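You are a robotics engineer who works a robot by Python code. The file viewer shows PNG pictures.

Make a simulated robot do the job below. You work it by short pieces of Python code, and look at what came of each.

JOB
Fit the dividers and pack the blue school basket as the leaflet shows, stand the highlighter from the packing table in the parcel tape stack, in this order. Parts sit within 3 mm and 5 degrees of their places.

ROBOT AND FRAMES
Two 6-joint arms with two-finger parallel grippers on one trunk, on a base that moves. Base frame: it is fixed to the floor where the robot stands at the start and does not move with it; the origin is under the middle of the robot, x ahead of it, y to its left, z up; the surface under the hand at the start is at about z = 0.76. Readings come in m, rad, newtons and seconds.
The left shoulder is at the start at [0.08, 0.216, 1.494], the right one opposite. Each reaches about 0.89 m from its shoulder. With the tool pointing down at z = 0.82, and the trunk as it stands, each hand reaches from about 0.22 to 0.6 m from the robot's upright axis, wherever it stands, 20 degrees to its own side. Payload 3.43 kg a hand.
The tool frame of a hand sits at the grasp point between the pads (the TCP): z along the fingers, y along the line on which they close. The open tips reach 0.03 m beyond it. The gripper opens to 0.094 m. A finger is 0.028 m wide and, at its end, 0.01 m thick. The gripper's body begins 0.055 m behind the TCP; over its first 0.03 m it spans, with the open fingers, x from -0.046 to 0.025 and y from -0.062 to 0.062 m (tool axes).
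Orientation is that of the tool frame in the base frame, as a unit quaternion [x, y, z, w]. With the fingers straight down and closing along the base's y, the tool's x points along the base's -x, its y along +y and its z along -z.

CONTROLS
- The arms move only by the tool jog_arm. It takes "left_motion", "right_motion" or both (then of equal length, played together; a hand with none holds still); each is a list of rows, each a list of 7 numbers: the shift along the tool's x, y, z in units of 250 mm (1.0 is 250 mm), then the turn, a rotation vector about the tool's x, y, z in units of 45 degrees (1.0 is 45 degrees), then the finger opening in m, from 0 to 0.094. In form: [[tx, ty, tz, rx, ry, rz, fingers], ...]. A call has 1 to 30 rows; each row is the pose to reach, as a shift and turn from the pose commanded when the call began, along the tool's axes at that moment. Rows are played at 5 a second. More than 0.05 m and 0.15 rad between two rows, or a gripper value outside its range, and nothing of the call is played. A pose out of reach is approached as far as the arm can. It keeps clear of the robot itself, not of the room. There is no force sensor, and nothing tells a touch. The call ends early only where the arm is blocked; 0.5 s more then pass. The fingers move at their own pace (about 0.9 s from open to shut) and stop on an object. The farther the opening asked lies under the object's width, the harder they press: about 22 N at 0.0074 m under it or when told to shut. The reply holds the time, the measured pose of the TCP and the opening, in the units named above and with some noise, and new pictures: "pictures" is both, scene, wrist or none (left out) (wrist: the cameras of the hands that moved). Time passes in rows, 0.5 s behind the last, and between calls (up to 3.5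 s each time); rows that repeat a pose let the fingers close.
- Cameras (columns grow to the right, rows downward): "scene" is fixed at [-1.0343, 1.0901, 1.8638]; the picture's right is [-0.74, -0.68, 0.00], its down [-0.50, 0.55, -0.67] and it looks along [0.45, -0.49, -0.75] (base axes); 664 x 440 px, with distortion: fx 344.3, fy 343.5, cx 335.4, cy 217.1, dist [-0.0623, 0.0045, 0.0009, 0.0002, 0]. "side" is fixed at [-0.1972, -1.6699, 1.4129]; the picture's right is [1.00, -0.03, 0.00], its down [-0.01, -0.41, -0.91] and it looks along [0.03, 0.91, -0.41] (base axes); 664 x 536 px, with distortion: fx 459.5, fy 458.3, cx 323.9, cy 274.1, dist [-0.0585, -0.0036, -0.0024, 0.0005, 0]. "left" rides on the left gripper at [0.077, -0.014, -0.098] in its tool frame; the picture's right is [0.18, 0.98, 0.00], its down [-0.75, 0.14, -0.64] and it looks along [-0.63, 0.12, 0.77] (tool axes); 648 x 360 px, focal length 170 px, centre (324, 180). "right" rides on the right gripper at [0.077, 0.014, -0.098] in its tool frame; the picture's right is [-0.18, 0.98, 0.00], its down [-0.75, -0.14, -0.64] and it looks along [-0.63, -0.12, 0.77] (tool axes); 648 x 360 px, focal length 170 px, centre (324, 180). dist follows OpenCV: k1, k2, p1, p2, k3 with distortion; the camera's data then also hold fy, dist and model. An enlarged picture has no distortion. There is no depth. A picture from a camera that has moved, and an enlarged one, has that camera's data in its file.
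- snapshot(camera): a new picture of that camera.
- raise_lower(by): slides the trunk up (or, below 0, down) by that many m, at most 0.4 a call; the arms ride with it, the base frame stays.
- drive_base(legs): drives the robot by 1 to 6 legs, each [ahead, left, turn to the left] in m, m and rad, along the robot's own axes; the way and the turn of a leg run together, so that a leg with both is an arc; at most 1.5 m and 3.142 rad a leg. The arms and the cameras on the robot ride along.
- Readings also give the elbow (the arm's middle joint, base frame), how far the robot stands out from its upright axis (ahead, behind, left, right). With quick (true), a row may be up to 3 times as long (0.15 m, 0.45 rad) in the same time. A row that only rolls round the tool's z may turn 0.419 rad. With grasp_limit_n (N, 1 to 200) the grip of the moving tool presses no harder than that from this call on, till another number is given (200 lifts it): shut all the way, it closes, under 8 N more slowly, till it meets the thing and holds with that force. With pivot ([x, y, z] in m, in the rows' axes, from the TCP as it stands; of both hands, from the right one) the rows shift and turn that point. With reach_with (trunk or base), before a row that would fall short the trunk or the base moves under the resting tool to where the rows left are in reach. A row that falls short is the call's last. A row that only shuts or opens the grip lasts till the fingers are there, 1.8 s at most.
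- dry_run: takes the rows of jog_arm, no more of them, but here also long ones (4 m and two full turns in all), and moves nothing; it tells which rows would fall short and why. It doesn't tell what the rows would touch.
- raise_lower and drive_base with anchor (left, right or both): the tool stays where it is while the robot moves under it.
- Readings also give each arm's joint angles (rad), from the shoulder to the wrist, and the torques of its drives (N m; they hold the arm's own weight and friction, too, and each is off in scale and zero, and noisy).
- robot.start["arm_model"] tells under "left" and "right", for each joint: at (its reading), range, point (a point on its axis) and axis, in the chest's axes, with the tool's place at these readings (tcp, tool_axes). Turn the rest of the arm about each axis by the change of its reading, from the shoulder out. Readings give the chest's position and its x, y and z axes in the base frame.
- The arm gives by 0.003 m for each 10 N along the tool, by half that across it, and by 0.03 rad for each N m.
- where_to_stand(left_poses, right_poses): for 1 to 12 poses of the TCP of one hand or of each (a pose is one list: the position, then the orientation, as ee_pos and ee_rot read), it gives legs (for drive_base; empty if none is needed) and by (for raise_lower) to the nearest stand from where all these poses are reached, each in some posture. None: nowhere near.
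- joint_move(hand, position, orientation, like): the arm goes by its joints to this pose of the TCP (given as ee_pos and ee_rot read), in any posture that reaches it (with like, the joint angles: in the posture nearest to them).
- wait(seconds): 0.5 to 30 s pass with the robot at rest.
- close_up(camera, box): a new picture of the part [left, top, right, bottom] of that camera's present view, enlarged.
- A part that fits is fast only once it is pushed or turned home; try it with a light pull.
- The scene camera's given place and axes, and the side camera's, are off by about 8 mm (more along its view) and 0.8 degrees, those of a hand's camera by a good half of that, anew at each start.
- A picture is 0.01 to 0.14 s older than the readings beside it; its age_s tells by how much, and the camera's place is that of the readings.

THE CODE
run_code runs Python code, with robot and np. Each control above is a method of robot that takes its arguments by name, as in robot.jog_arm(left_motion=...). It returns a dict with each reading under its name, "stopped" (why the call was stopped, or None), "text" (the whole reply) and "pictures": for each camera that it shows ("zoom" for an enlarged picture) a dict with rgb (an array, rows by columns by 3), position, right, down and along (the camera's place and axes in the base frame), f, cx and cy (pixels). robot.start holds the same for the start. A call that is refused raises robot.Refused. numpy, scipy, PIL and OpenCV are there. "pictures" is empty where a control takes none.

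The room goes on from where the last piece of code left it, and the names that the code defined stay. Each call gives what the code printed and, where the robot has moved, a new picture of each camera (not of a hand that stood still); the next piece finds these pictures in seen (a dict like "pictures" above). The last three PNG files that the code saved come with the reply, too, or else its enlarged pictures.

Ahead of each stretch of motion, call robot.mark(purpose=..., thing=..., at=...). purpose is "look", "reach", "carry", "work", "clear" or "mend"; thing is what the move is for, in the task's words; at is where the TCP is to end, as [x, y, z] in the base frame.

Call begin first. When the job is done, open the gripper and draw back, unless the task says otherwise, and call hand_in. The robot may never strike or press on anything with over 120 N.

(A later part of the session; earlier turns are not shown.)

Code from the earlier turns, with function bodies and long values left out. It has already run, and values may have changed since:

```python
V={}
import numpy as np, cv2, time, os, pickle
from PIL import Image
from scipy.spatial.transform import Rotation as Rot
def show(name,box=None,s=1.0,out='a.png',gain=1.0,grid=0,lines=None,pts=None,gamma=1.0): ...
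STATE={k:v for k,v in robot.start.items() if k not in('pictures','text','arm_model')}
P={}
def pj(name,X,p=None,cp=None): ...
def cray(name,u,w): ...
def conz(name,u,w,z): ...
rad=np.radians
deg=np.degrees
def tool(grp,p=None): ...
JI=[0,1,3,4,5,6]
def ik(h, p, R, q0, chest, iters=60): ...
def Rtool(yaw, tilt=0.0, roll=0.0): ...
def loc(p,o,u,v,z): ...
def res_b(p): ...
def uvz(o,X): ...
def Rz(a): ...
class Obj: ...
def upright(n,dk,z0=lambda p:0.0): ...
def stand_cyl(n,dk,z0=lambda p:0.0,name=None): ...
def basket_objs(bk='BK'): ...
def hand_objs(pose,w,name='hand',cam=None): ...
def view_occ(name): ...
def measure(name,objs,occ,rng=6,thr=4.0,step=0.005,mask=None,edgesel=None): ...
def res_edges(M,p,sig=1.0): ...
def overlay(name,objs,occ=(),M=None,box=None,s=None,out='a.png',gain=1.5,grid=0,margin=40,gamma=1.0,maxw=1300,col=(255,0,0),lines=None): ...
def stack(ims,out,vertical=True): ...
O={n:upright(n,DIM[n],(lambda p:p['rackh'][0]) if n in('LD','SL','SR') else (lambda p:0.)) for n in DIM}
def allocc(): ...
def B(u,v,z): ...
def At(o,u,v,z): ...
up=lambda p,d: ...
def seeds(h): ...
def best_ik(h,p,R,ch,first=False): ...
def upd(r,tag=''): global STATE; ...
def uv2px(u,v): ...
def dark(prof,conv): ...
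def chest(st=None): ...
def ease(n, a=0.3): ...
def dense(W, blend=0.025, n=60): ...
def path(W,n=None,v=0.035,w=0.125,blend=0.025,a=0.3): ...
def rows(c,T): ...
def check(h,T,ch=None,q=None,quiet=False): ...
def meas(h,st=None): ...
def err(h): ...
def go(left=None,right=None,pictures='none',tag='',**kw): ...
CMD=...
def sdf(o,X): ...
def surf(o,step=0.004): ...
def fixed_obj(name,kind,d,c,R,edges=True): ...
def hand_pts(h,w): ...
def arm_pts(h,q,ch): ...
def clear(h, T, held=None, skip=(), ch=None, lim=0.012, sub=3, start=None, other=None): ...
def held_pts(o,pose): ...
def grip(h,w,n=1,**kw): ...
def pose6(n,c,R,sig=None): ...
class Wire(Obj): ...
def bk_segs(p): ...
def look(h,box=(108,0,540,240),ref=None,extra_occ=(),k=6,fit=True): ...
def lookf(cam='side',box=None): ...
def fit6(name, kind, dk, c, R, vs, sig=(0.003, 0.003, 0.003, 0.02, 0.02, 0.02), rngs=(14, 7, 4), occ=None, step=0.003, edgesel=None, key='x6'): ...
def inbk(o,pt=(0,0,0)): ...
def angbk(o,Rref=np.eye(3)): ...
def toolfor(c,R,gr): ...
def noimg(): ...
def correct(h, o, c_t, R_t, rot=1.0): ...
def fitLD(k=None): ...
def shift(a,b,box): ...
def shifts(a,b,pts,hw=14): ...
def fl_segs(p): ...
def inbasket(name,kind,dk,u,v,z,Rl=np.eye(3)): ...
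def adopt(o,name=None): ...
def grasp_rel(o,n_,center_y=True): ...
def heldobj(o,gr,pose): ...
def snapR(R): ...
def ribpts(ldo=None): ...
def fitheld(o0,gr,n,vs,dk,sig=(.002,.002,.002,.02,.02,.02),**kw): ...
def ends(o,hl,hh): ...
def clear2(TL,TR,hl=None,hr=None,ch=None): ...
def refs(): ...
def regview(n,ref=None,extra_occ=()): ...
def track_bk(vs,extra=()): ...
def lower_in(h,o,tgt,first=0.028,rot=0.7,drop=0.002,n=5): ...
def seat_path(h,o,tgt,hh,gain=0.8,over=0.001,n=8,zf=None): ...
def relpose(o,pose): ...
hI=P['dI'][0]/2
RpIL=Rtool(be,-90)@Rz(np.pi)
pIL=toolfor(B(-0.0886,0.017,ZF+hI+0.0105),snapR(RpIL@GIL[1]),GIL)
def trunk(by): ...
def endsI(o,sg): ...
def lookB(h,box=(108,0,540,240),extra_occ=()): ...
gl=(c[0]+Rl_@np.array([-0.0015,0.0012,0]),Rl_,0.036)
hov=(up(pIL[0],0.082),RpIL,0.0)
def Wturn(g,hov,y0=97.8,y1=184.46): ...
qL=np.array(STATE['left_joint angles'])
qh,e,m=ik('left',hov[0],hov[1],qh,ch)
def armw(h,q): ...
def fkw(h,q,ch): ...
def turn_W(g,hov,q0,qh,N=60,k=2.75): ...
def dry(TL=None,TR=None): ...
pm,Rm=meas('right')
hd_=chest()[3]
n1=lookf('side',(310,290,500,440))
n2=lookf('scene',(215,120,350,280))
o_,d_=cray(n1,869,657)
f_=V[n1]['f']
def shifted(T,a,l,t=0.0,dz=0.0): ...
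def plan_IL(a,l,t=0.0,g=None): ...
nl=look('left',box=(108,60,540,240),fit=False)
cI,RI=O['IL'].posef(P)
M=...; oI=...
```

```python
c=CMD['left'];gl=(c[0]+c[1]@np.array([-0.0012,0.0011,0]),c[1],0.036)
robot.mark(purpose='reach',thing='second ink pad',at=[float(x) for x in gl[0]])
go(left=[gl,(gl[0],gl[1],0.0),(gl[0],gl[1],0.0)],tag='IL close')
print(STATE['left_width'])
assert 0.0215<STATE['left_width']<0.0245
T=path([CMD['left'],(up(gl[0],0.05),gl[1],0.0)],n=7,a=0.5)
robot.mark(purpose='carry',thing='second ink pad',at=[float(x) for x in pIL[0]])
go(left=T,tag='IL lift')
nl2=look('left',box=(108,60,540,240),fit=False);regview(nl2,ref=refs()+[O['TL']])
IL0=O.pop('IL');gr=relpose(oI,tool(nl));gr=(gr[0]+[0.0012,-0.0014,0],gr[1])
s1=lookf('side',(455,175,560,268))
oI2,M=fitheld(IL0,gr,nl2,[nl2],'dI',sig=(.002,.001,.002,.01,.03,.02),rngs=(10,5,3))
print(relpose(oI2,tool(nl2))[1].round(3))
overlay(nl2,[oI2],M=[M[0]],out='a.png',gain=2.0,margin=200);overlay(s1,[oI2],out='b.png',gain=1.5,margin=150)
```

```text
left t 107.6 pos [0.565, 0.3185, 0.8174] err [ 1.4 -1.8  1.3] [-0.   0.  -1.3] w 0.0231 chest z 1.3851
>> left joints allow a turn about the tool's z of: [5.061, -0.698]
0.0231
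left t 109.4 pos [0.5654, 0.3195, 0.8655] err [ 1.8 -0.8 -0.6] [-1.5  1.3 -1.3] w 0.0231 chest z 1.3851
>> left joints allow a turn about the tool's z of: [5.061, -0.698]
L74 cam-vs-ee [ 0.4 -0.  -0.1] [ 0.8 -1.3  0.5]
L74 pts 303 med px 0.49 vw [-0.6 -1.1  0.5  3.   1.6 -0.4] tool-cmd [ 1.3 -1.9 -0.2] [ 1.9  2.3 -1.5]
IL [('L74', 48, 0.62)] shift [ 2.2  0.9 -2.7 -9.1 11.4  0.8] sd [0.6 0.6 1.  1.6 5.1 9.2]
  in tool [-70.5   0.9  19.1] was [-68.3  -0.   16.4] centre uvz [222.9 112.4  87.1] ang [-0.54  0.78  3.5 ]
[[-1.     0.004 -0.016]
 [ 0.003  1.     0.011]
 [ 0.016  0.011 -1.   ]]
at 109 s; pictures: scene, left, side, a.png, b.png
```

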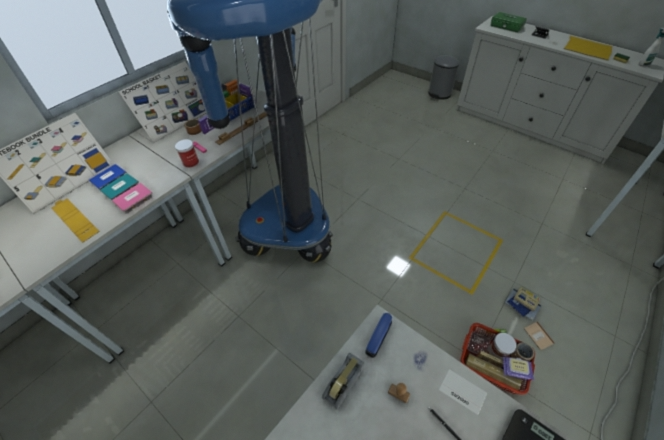

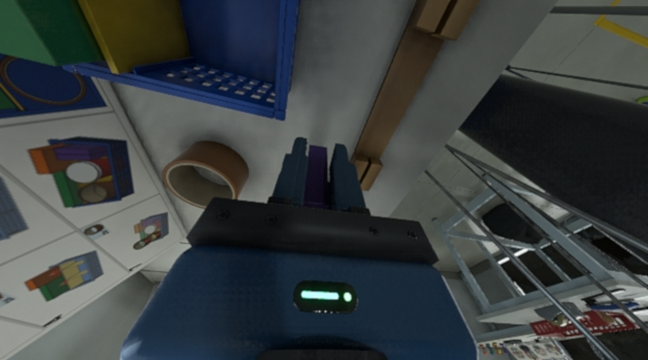

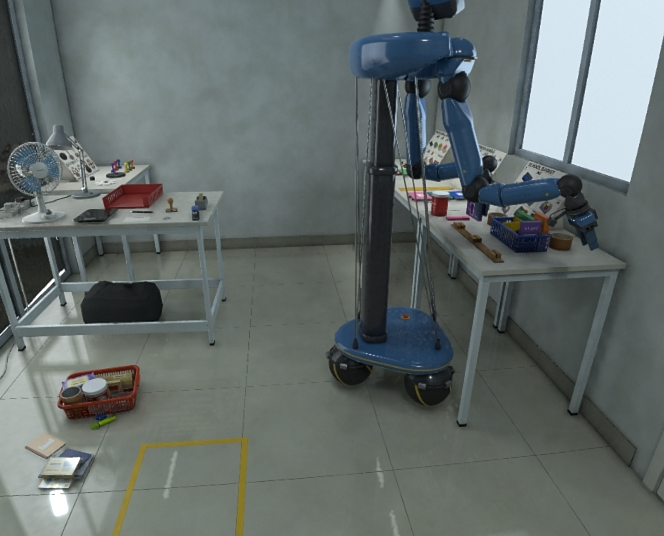

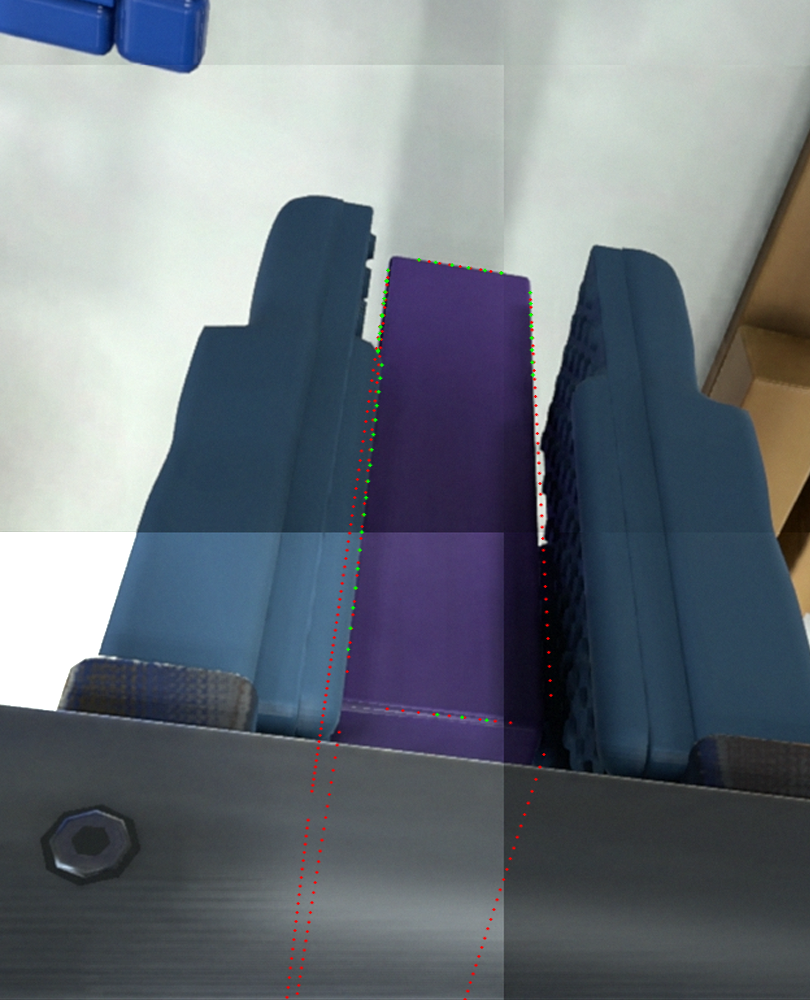

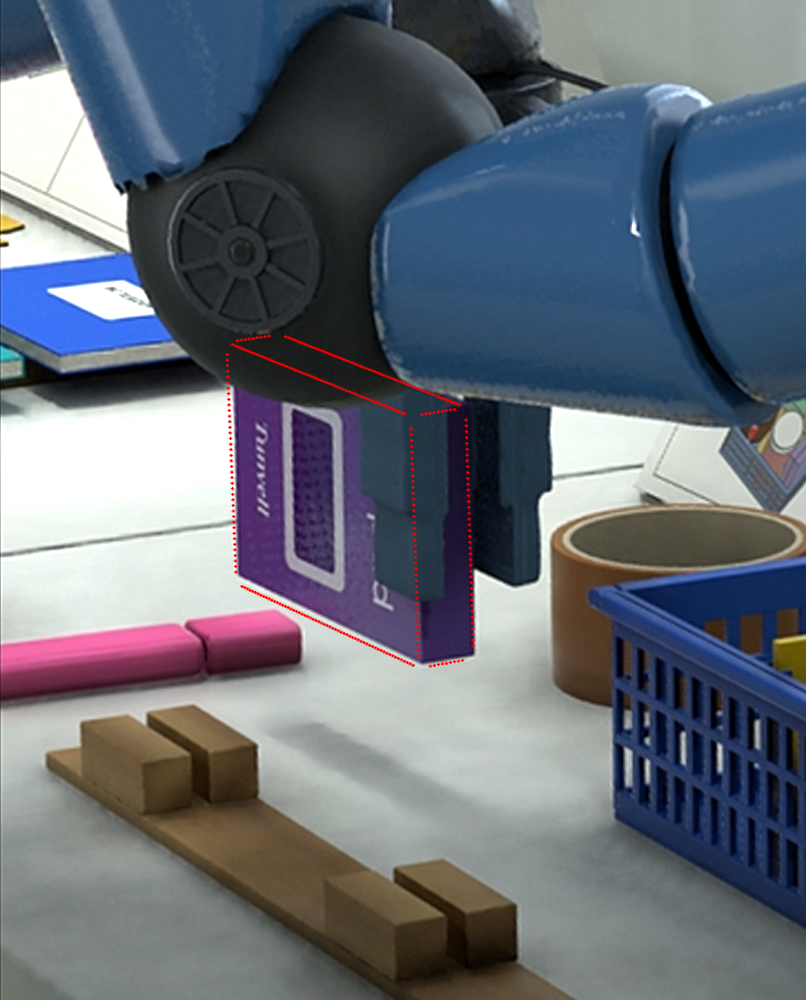

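```python
def drive(a,l,t=0.0):
    c0=chest();e0={h:(meas(h)[0]-CMD[h][0]) for h in CMD}
    r=upd(robot.drive_base(legs=[[a,l,t]]),'drive')
    if r['stopped']: print('STOPPED',r['stopped']);print(r['text'])
    c1=chest();Q=Rz(c1[3]-c0[3])
    for h in CMD: CMD[h]=(np.array(c1[:3])+Q@(CMD[h][0]-np.array(c0[:3])),Q@CMD[h][1],CMD[h][2])
    print('t',r['t'],np.round(c0,4),'->',np.round(c1,4),r['robot x, y, heading'],[(h,*err(h),r[h+'_width']) for h in CMD])
    return r
r=drive(-0.08,-0.11)
print(r['text'][-400:])
nl3=look('left',box=(108,0,540,240),fit=False);regview(nl3,ref=refs()+[O['TL']])
print(shifts(nl2,nl3,[]) if False else '')
overlay(nl3,refs()+[O['TL'],heldobj(IL0,relpose(oI2,tool(nl2)),tool(nl3))],occ=allocc(),out='a.png',gain=1.6)
```

```text
t 111.1 [0.2016 0.2509 1.3851 0.0835] -> [0.1348 0.1394 1.385  0.0836] [0.1307, 0.1343, 0.083] [('right', array([-0.9,  0.2, -0.8]), array([-5.3, -0.3, -3.6]), 0.0385), ('left', array([-1.4, -2.8, -1. ]), array([-3. ,  2.6, -1.4]), 0.0231)]
 0.0, 1.63, 0.361, -1.499, -0.737]
right_joint torques: [1.17, 15.84, -0.16, 6.28, 0.3, 0.41, 0.06]
right_elbow: [0.3204, -0.1633, 1.0437]
trunk travel left (down, up): [-0.717, 0.123]
robot x, y, heading: [0.1307, 0.1343, 0.083]
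stands out: [0.499, 0.41, 0.374, 0.608]
chest position: [0.1348, 0.1394, 1.385]
chest axes: [[0.9965, 0.0835, -0.0018], [-0.0835, 0.9965, -0.0017], [0.0016, 0.0019, 1.0]]
L76 cam-vs-ee [ 1.2 -0.3 -0.7] [-1.   1.2  0.2]
L76 pts 224 med px 0.32 vw [-1.5 -1.   1.7  2.1  0.7 -1. ] tool-cmd [-2.3 -4.   0.4] [-1.4  3.9 -2.2]
at 111 s; pictures: scene, right, left, side, a.png
```

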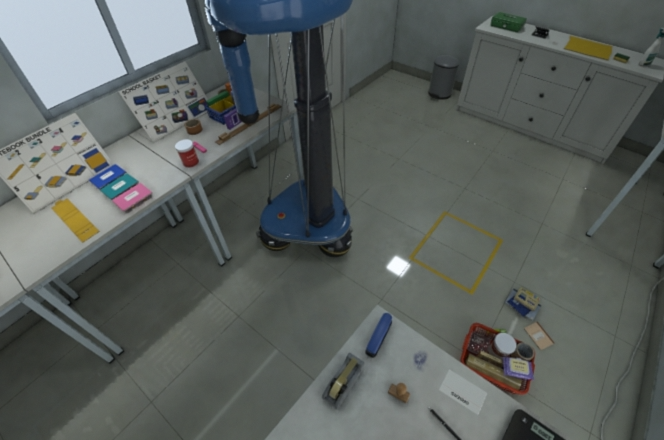

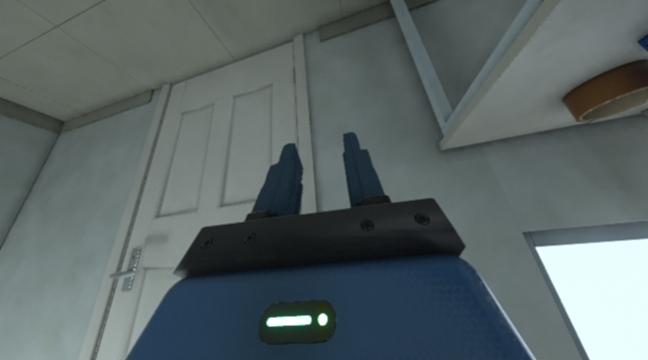

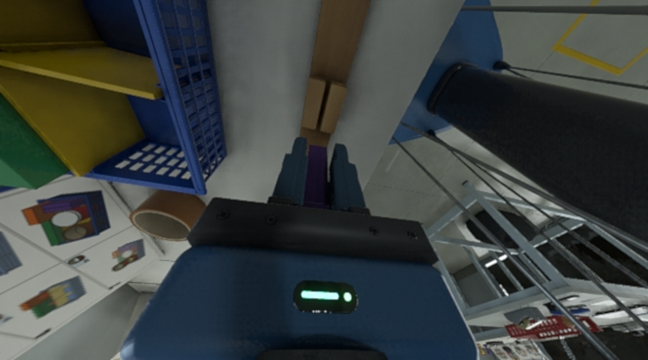

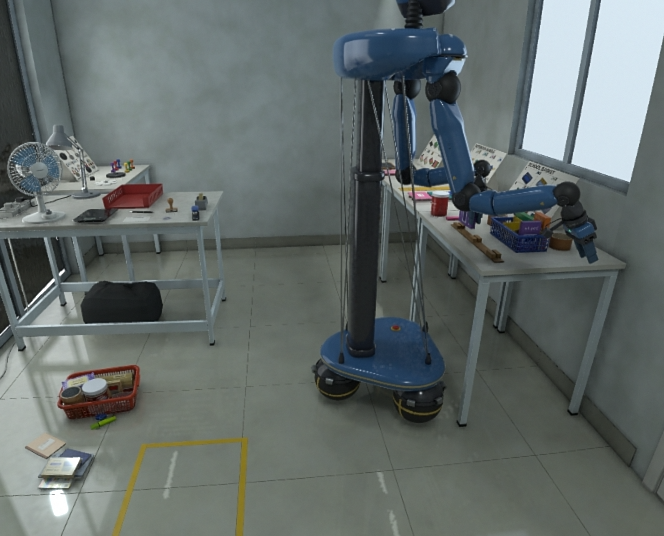

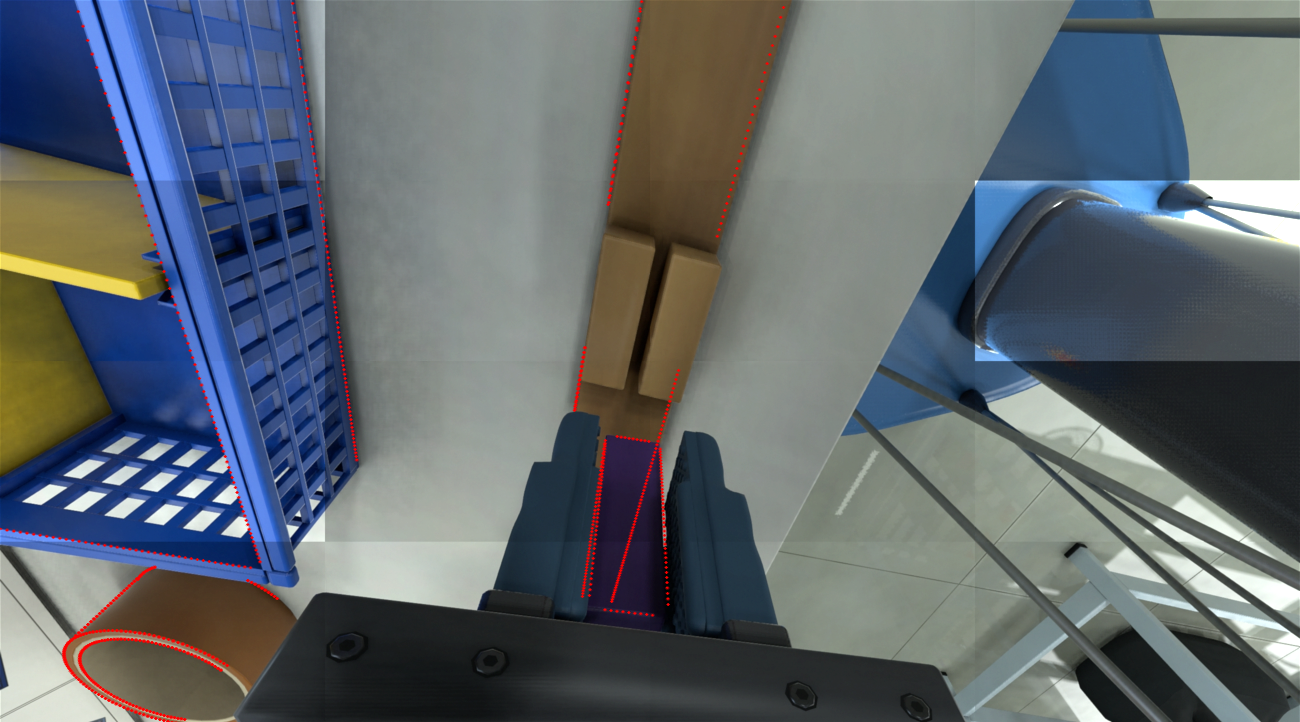

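```python
for h in CMD: CMD[h]=(CMD[h][0]+[-0.0035,-0.0025,0],CMD[h][1],CMD[h][2])
STATE['chest position']=[0.1313,0.1369,1.385]
GIL=relpose(oI2,tool(nl2));GIL=(np.array([-0.0697,0.0003,0.0178]),GIL[1]);print(GIL)
RoI=snapR(RpIL@GIL[1])
ph,Rh=toolfor(B(-0.0805,0.020,0.853+hI),RoI,(GIL[0],np.round(GIL[1])));hov=(ph,Rh,0.0);print(ph)
hd=(surf(heldobj(IL0,GIL,(np.zeros(3),np.eye(3)))))
c=CMD['left'];qL=np.array(STATE['left_joint angles']);ch=chest()
qh2=ik('left',hov[0],hov[1],qh,ch)[0]
g0=(up(c[0],-0.035),c[1],0.0)
W,Q=turn_W(g0,hov,qL,qh2);W=[c]+W[2:]
Tb=path(W,v=0.027,w=0.10,blend=0.012,a=0.25);Qs=np.array(check('left',Tb));i0=int(np.argmin(np.abs(Qs[:,5])));print(deg(Qs[i0-3:i0+4,JI]).round(1))
def bump(T,dp): return [(p,R@Rot.from_rotvec([0,rad(dp)*np.clip((6-abs(i-i0))/3,0,1),0]).as_matrix(),w) for i,(p,R,w) in enumerate(T[:-1])]+[T[-1]]
for dp in(-.8,-.4,-.2,0,.2,.4,.6,.8,1,1.4,1.8): print(dp,dry(bump(Tb,dp))[:130])
wr=(np.array([0.78,-0.11,0.93]),Rtool(55,-45),0.038)
TRr=path([CMD['right'],wr],n=16)
clear('left',Tb,held=hd,other=wr,lim=0.02);clear('right',TRr,other=hov,lim=0.03);clear2(Tb,TRr,hl=hd)
print(dry(None,TRr));noimg()
```

```text
(array([-0.0697,  0.0003,  0.0178]), array([[-0.9999,  0.0036, -0.016 ],
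       [ 0.0035,  0.9999,  0.0111],
       [ 0.0161,  0.011 , -0.9998]]))
[0.6522 0.0916 0.9849]
left 27 rows; joint margin 0.17 ik err 0.0000 max step 0.22 end [-53   4  85  89  52  91]
[[-17.1 -27.3 120.3  69.  -39.3 108.4]
 [-22.3 -27.1 118.4  74.5 -28.5 104.3]
 [-28.8 -25.7 115.8  79.4 -16.1 100.2]
 [-35.1 -23.1 112.9  82.2  -3.6  97.8]
 [-40.4 -19.8 109.8  87.2   8.   92.8]
 [-44.6 -15.8 106.3  88.2  18.4  91.6]
 [-47.7 -11.5 102.2  88.9  27.8  90.6]]
-0.8 left hand would fall short: row 20, 21, 22, 23, 24, 25, 26, 27 (row 20: the arm can't take that pose from this posture; short by 0
-0.4 left hand would fall short: row 20, 21, 22, 23, 24, 25, 26, 27 (row 20: the arm can't take that pose from this posture; short by 0
-0.2 every row is in reach
0 every row is in reach
0.2 every row is in reach
0.4 every row is in reach
0.6 every row is in reach
0.8 every row is in reach
1 left hand would fall short: row 20, 21, 22, 23, 24, 25, 26, 27 (row 20: the arm can't take that pose from this posture; short by 0
1.4 left hand would fall short: row 20, 21, 22, 23, 24, 25, 26, 27 (row 20: the arm can't take that pose from this posture; short by 0
1.8 left hand would fall short: row 20, 21, 22, 23, 24, 25, 26, 27 (row 20: the arm can't take that pose from this posture; short by 0
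left 27 rows; joint margin 0.17 ik err 0.0000 max step 0.22 end [-53   4  85  89  52  91]
   {('held', 'IR'): (9.6, 27.0), ('held', 'SR'): (10.0, 27.0), ('held', 'rl'): (18.6, 26.7), ('held', 'wl'): (18.6, 26.7), ('held', 'LD'): (15.0, 27.0), ('held', 'PB'): (16.0, 27.0)}
right 16 rows; joint margin 0.49 ik err 0.0000 max step 0.04 end [ 23  23  76  43 -85 -72]
   {}
between the arms, mm: [266, 268, 272, 276, 277, 278, 281, 284, 287, 289, 286, 277, 266, 257, 247, 238, 233, 226, 214, 205, 196, 183, 166, 147, 132, 121, 114]
every row is in reach
at 111 s; pictures: scene, side, none.png
```

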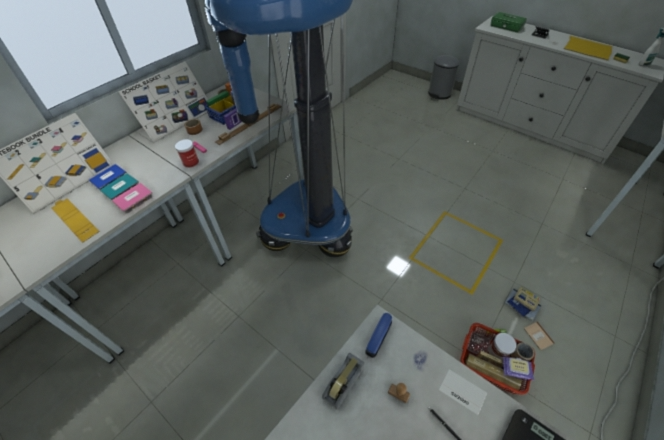

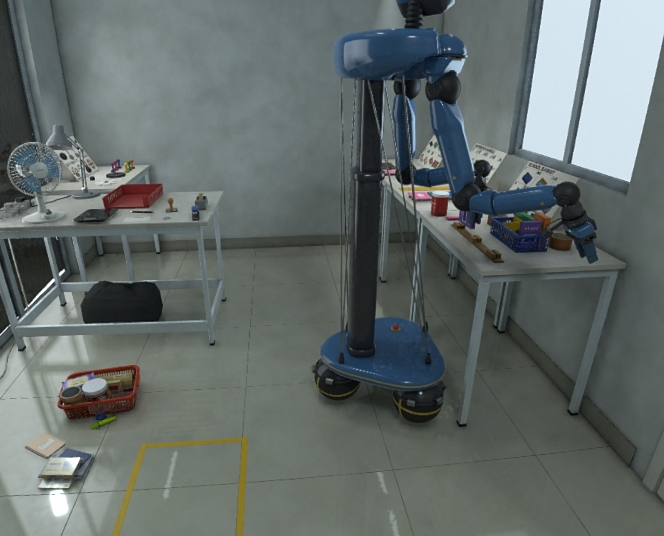

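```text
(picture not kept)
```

```python
T=bump(Tb,0.3);print(dry(T,TRr))
robot.mark(purpose='carry',thing='second ink pad',at=[float(x) for x in pIL[0]])
r=go(left=T,right=TRr,tag='IL hover')
print(deg(np.array(STATE['left_joint angles'])).round(0))
nl4=look('left',box=(108,0,540,240),fit=False);nr4=look('right',box=(0,0,648,240),fit=False);s4=lookf('side',(470,165,575,268))
oh=heldobj(IL0,GIL,tool(nl4))
for n_,f in((nl4,'a.png'),(nr4,'b.png'),(s4,'c.png')): overlay(n_,refs()+[O['PB'],O['NB'],O['IR'],oh],occ=allocc()+[oh],out=f,gain=1.5)
```

```text
every row is in reach
left t 117.1 pos [0.653, 0.0896, 0.9833] err [ 0.8 -2.  -1.6] [-0.1  1.4 -3.2] w 0.0231 chest z 1.3867
right t 117.1 pos [0.7818, -0.1101, 0.9285] err [ 1.8 -0.1 -1.5] [-0.6 -3.1 -4.8] w 0.0385 chest z 1.3867
>> left joints allow a turn about the tool's z of: [4.538, -1.396]
>> right joints allow a turn about the tool's z of: [4.189, -1.745]
[-53.   4.   0.  85.  89.  52.  91.]
L77 cam-vs-ee [-0.7  0.2 -0.6] [-1.   0.6 -1.8]
R78 cam-vs-ee [-0.5  0.5 -0.2] [1.9 0.3 2.4]
at 117 s; pictures: scene, right, left, side, a.png, b.png, c.png
```

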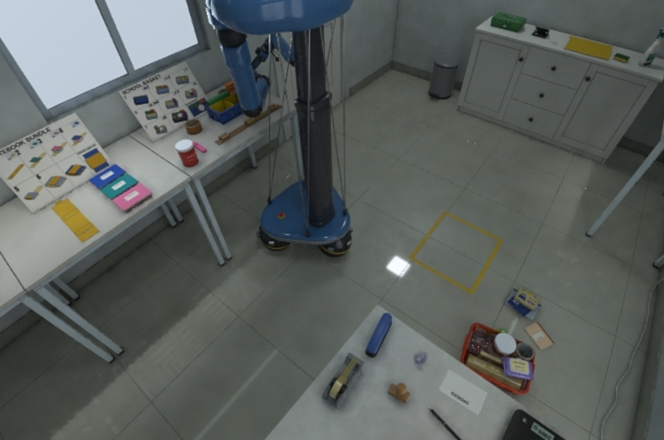

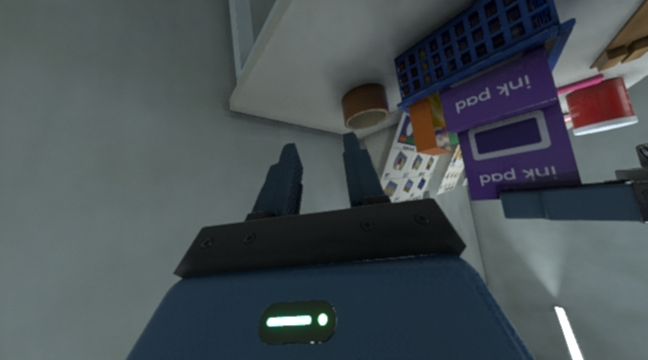

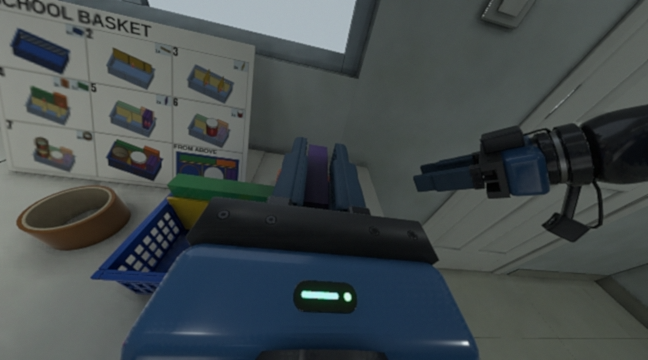

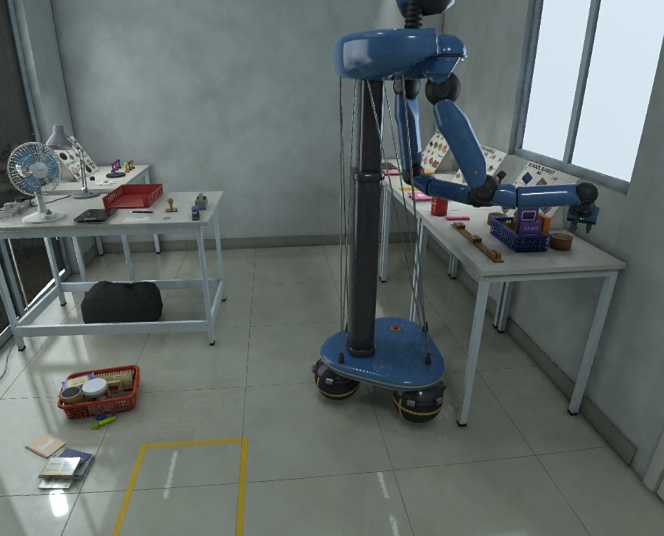

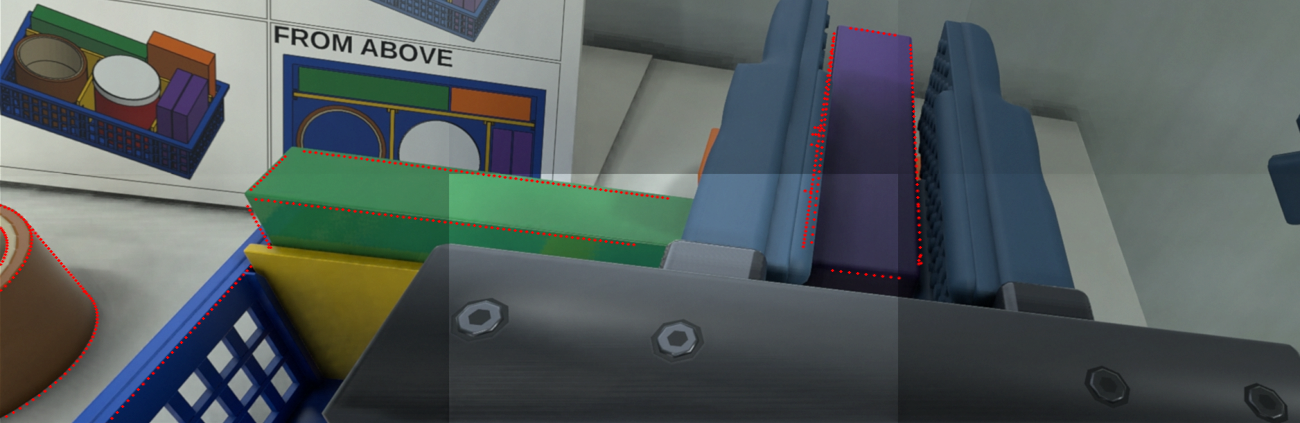

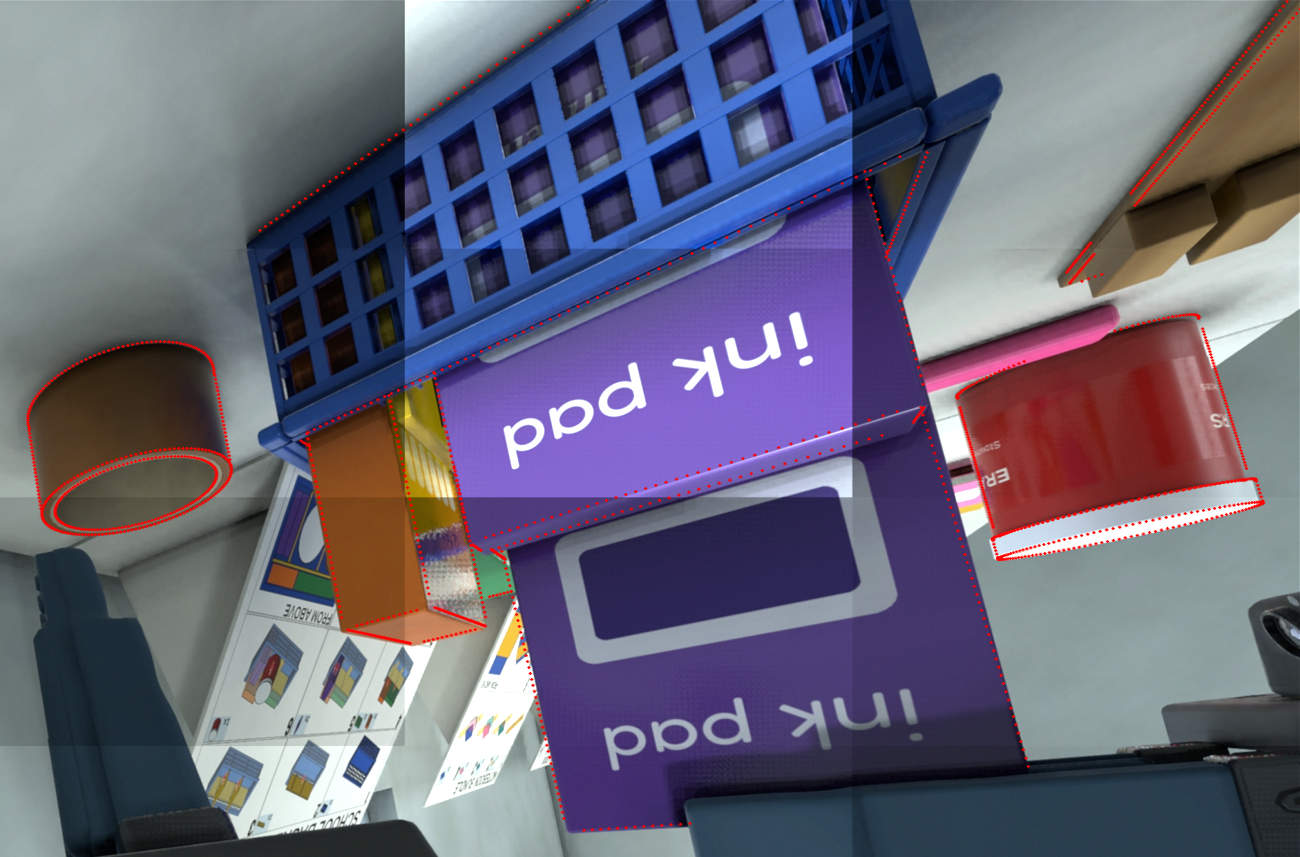

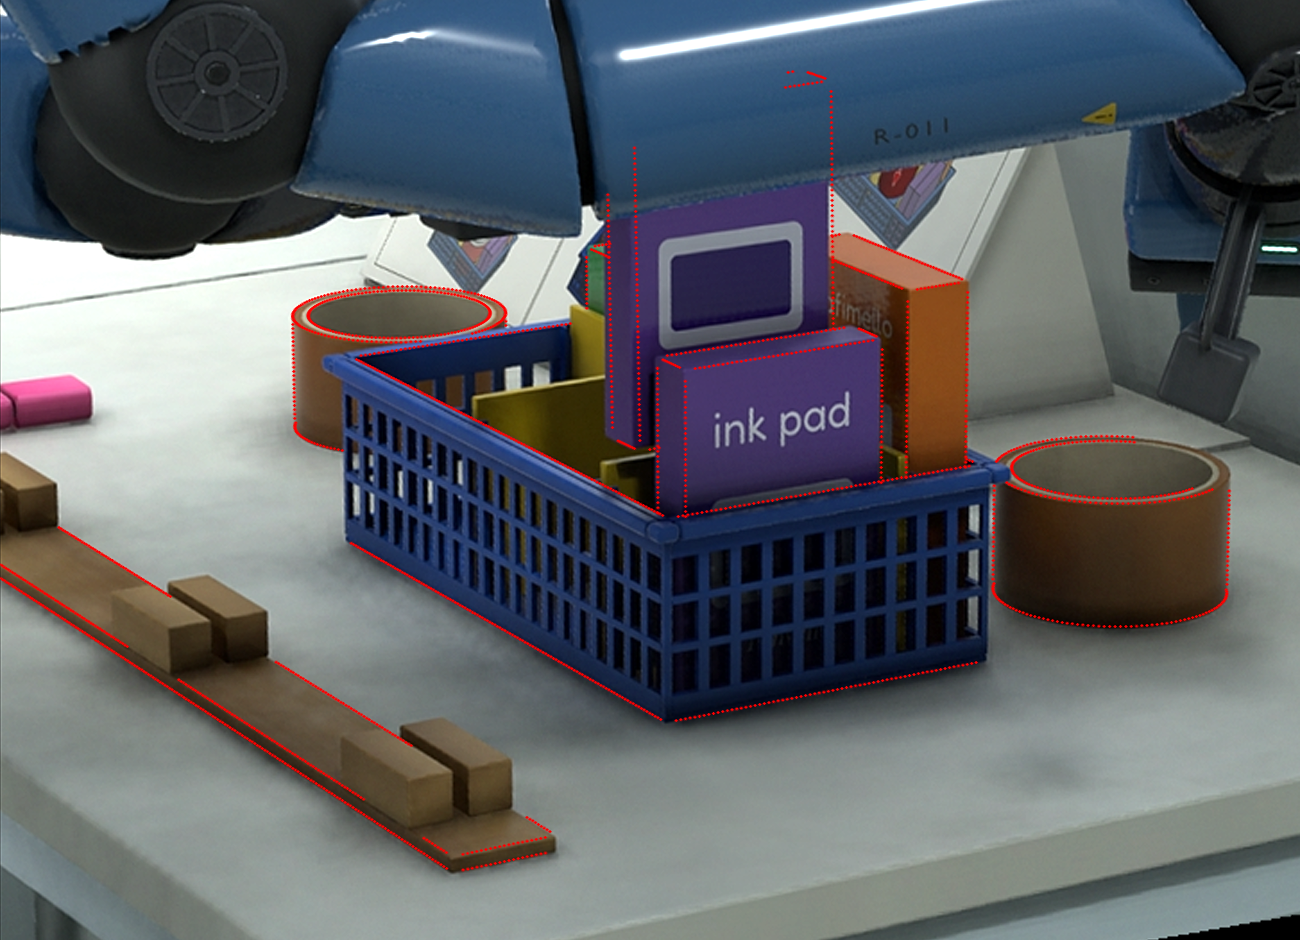

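```python
regview(nr4,ref=refs()+[O['PB']],extra_occ=[oh]);regview(nl4,ref=refs()+[O['NB']],extra_occ=[oh])
armR=fixed_obj('armR','box',(0.5,0.09,0.085),np.array([0.55,-0.17,1.02]),Rz(-0.35),False)
cR,RR=O['IR'].posef(P)
occ=[x for x in allocc() if x.name!='IR']+[oh]
oR,M=fit6('IR','box','dI',cR,RR,[nr4,s4],sig=(.0003,.002,.002,.02,.002,.002),rngs=(8,5,3),occ=occ);print('IR',inbk(oR).round(1));endsI(oR,1)
O['IR']=adopt(oR)
selz=lambda o_,C,X: X[:,2]<1.2
oL,M=fitheld(IL0,GIL,nl4,[nl4,nr4,s4],'dI',sig=(.002,.002,.002,.02,.02,.02),rngs=(10,6,3),occ=allocc()+hand_objs(tool(nl4),0.0231,cam='left')[:6]);endsI(oL,-1)
print(relpose(oL,tool(nl4))[1].round(3))
for n_,f in((nr4,'b.png'),(s4,'c.png')): overlay(n_,[O['IR'],oL],occ=allocc()+[oL],M=[m for m in M if m[0]==n_],out=f,gain=1.5)
```

```text
R78 pts 453 med px 0.68 vw [-1.1 -1.2 -0.6  1.7 -1.8 -0.2] tool-cmd [ 0.4 -1.  -2.2] [ 2.1 -4.7 -3.8]
L77 pts 89 med px 0.39 vw [-0.3  0.4 -1.3  0.1  0.4 -1. ] tool-cmd [ 0.2 -1.5 -3.2] [-0.4  2.  -5.1]
IR [('R78', 74, 0.45), ('S79', 105, 0.34)] shift [ 0.5  0.1  0.7  6.6 -1.  -0.3] sd [0.1 0.3 0.1 5.4 1.4 1.8]
IR [-110.1   16.7   65.2]
  bottom [-109.8  -24.     3. ] top [-109.8  -23.9  127.4]
  bottom [-110.3   57.3    2.9] top [-110.3   57.4  127.3]
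IL [('L77', 32, 0.52), ('R78', 73, 1.0), ('S79', 78, 0.29)] shift [-1.9  0.5  1.7 14.5 -7.4 15.6] sd [0.1 0.1 0.  2.6 0.7 2. ]
  in tool [-67.9   0.8  16.1] was [-69.7   0.3  17.8] centre uvz [-82.7  21.8 153.9] ang [-0.38  1.11 -0.5 ]
  bottom [-84.2 -19.3  92.1] top [-81.8 -18.4 216.4]
  bottom [-83.5  62.   91.5] top [-81.1  62.8 215.8]
[[-1.     0.019 -0.009]
 [ 0.019  1.    -0.004]
 [ 0.009 -0.004 -1.   ]]
at 117 s; pictures: b.png, c.png
```

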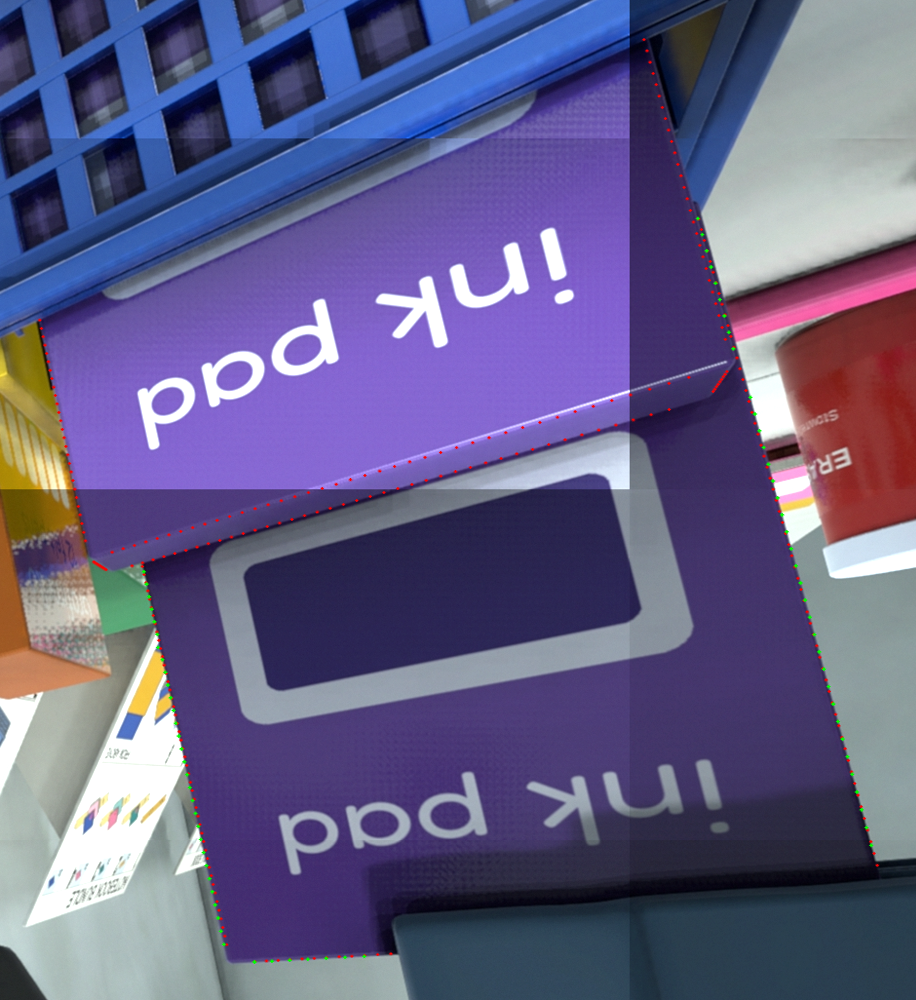

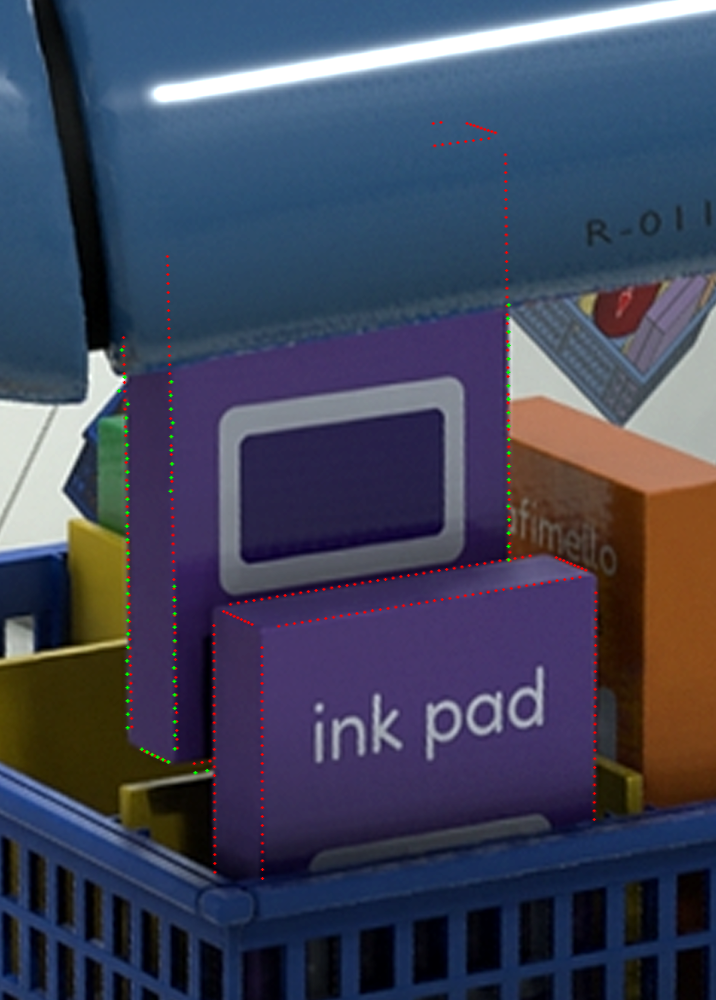

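```python
c0,R0_=oL.posef(P)
w1=correct('left',oL,B(-0.0884,0.0168,c0[2]-0.005),snapR(R0_),rot=0.8)
print('trim',((w1[0]-CMD['left'][0])*1000).round(1),(Rot.from_matrix(w1[1]@CMD['left'][1].T).as_rotvec()*1000).round(1))
T=path([CMD['left'],w1],n=3,a=0.5);print(dry(T+[(up(w1[0],-0.08),w1[1],0)]))
GIL2=relpose(oL,tool(nl4))
go(left=T,tag='IL trim')
def measIL(g):
    nl_=look('left',box=(108,0,540,240),fit=False);nr_=look('right',box=(324,0,648,240),fit=False);s_=lookf('side',(490,190,565,260))
    oh=heldobj(IL0,g,tool(nl_))
    regview(nr_,ref=refs()+[O['PB'],O['IR']],extra_occ=[oh]);regview(nl_,ref=refs()+[O['NB'],O['PB']],extra_occ=[oh])
    oL,M=fitheld(IL0,g,nl_,[nl_,nr_,s_],'dI',sig=(.0015,.0015,.0015,.01,.01,.01),rngs=(8,5,3),occ=allocc()+hand_objs(tool(nl_),0.0231,cam='left')[:6]);endsI(oL,-1)
    for n_,f in((nl_,'a.png'),(nr_,'b.png'),(s_,'c.png')): overlay(n_,[O['IR'],oL],occ=allocc()+[oL],M=[m for m in M if m[0]==n_],out=f,gain=1.5,margin=80)
    return oL,nl_,nr_,s_
oL,nl5,nr5,s5=measIL(GIL2)
```

```text
trim [ 5.9 -6.5 -4.9] [15.   6.5  6.9]
every row is in reach
left t 118.0 pos [0.6592, 0.0832, 0.9792] err [ 1.1 -1.9 -0.8] [-1.3  4.  -4.4] w 0.0231 chest z 1.3867
>> left joints allow a turn about the tool's z of: [4.538, -1.396]
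L80 cam-vs-ee [1.9 1.3 0. ] [-1.4 -3.6  0.9]
R81 cam-vs-ee [-0.5  0.5 -0.2] [2.  0.4 2.3]
R81 pts 510 med px 0.79 vw [-1.  -0.7 -0.6  1.2 -1.   0.1] tool-cmd [ 0.6 -0.6 -2.2] [ 1.7 -3.9 -3.5]
L80 pts 82 med px 0.38 vw [-0.9  0.6 -1.6  0.9  0.7 -0.9] tool-cmd [ 1.2 -0.7 -2.3] [-1.1  2.8 -4.9]
IL [('L80', 33, 0.77), ('R81', 62, 0.45), ('S82', 83, 0.55)] shift [ 0.2  0.6  0.3  3.1 -2.4 10.9] sd [0.1 0.1 0.  2.2 0.9 2.2]
  in tool [-68.    1.4  15.8] was [-67.9   0.8  16.1] centre uvz [-88.3  16.1 149.7] ang [ 0.11  0.88 -0.27]
  bottom [-89.5 -24.4  87.4] top [-87.6 -24.7 211.8]
  bottom [-89.1  56.9  87.6] top [-87.2  56.6 211.9]
at 118 s; pictures: scene, left, side, a.png, b.png, c.png
```

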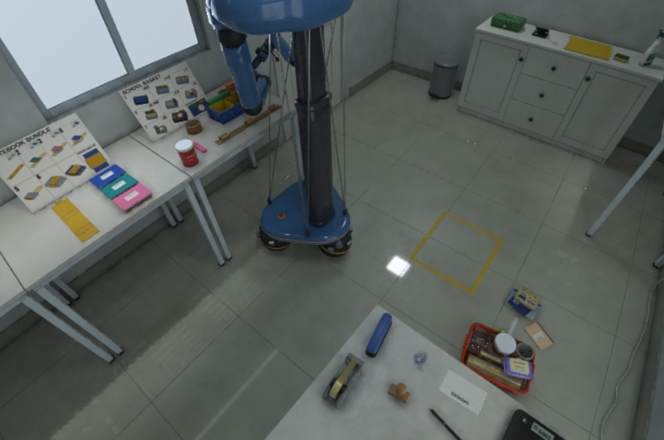

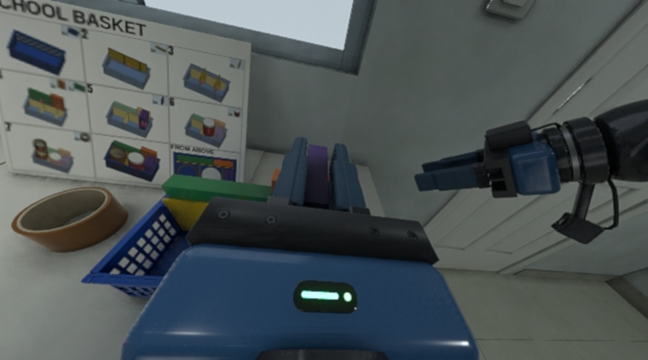

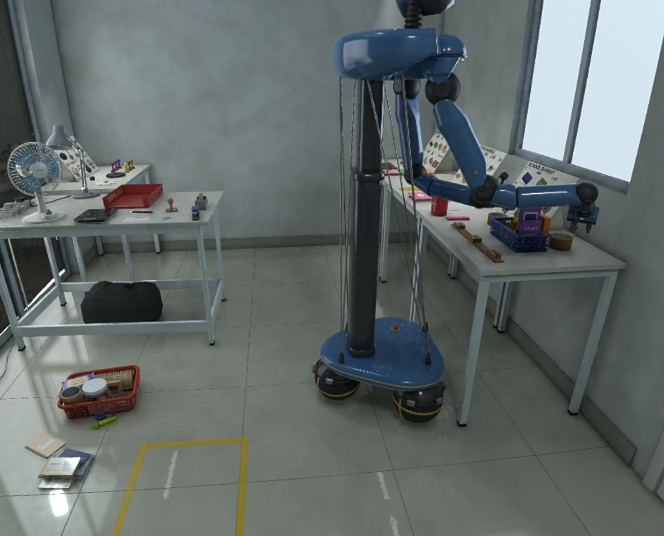

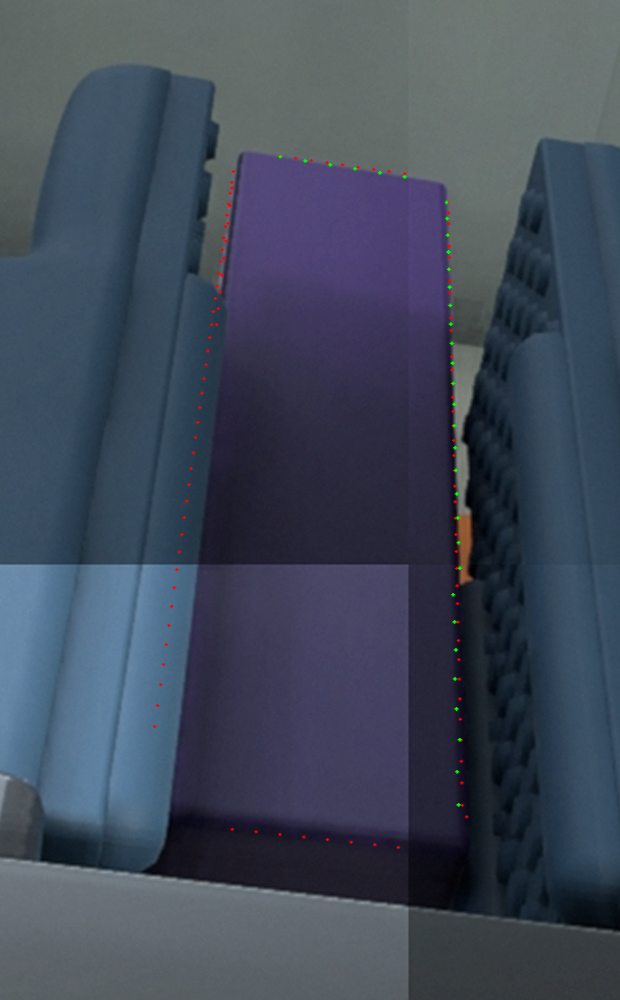

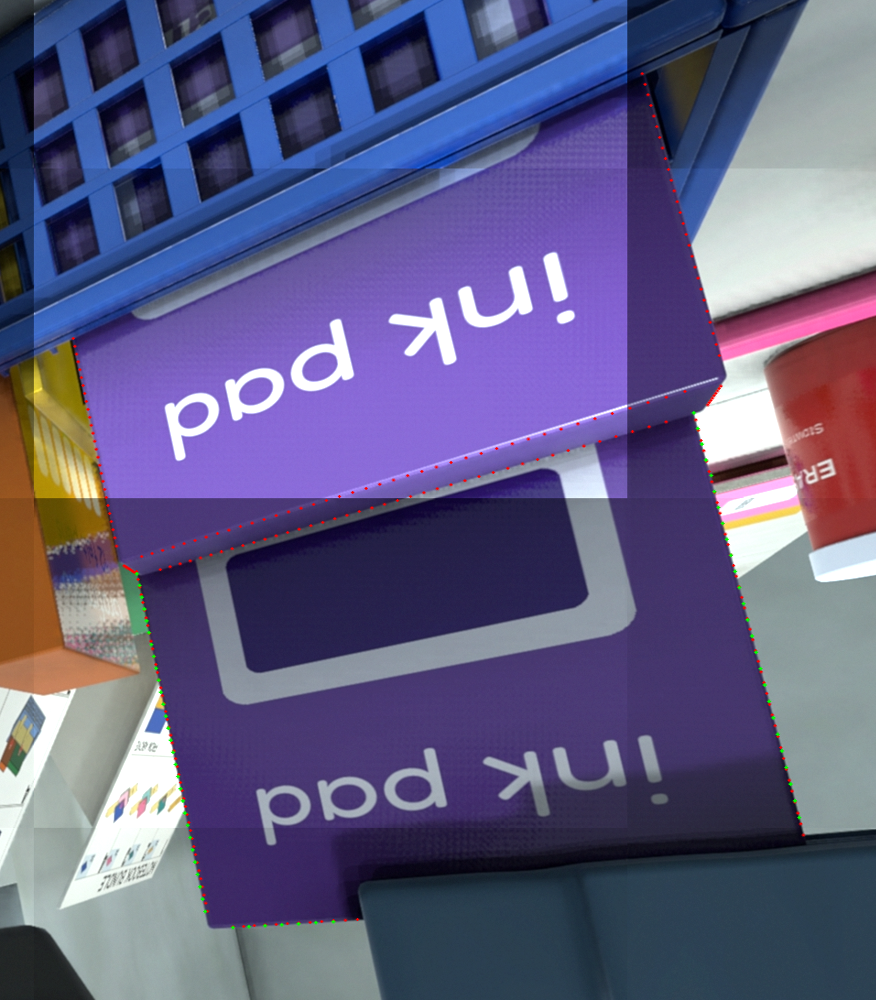

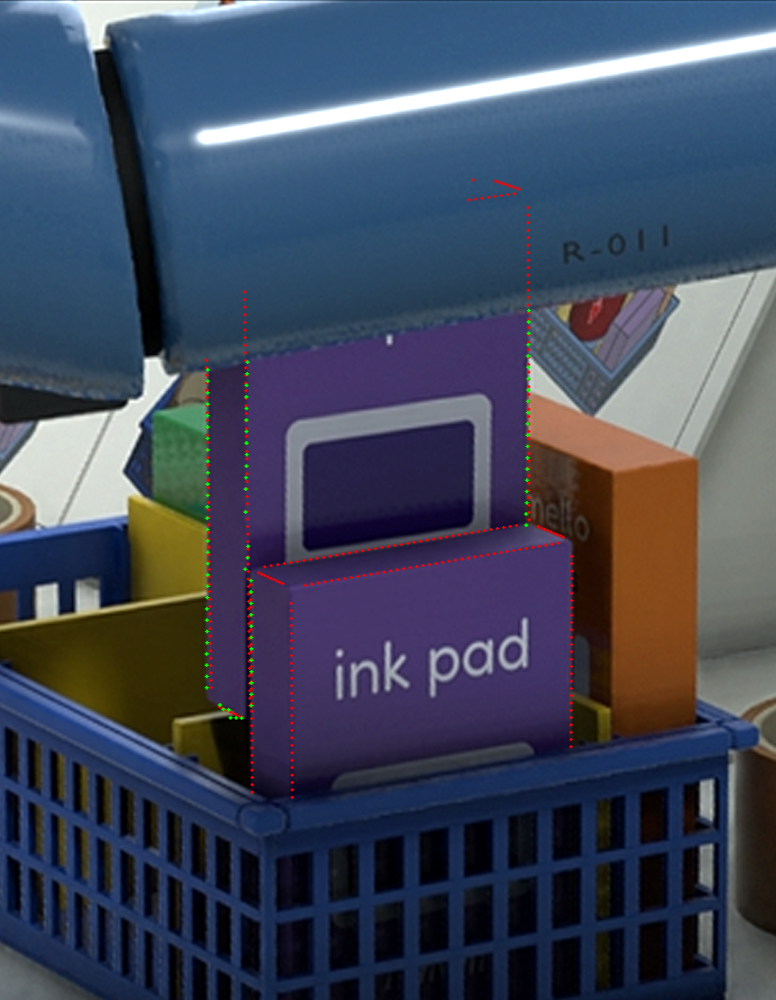

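```python
t,R=tool(nl5)
pp=pj(nr5,np.array([t+R@[0,0,0.03],t+R@[0,0,-0.06]]));print(pp)
L=[]
for y in(0.0115,0.0115+0.010,0.0115+0.017):
    for x in(-0.0145,0.0145):
        a,b=pj(nr5,np.array([t+R@[x,-y*np.sign(R[1,1]),0.03],t+R@[x,-y*np.sign(R[1,1]),-0.055]]));L.append((a,b,(255,0,0) if y<0.012 else (0,255,0) if y<0.025 else (255,255,0)))
box=(pp[0][0]-120,pp[0][1]-200,min(1943,pp[0][0]+900),min(1440,pp[0][1]+220))
a=show(nr5,box=box,s=1.25,gain=2.2,out=None,grid=100);b=show(nr5,box=box,s=1.25,gain=2.2,out=None,lines=L)
Image.fromarray(np.vstack([a,b])).save('a.png')
```

```text
[[1018.9385 1202.5269]
 [1940.3643 1162.4023]]
at 118 s; pictures: a.png
```

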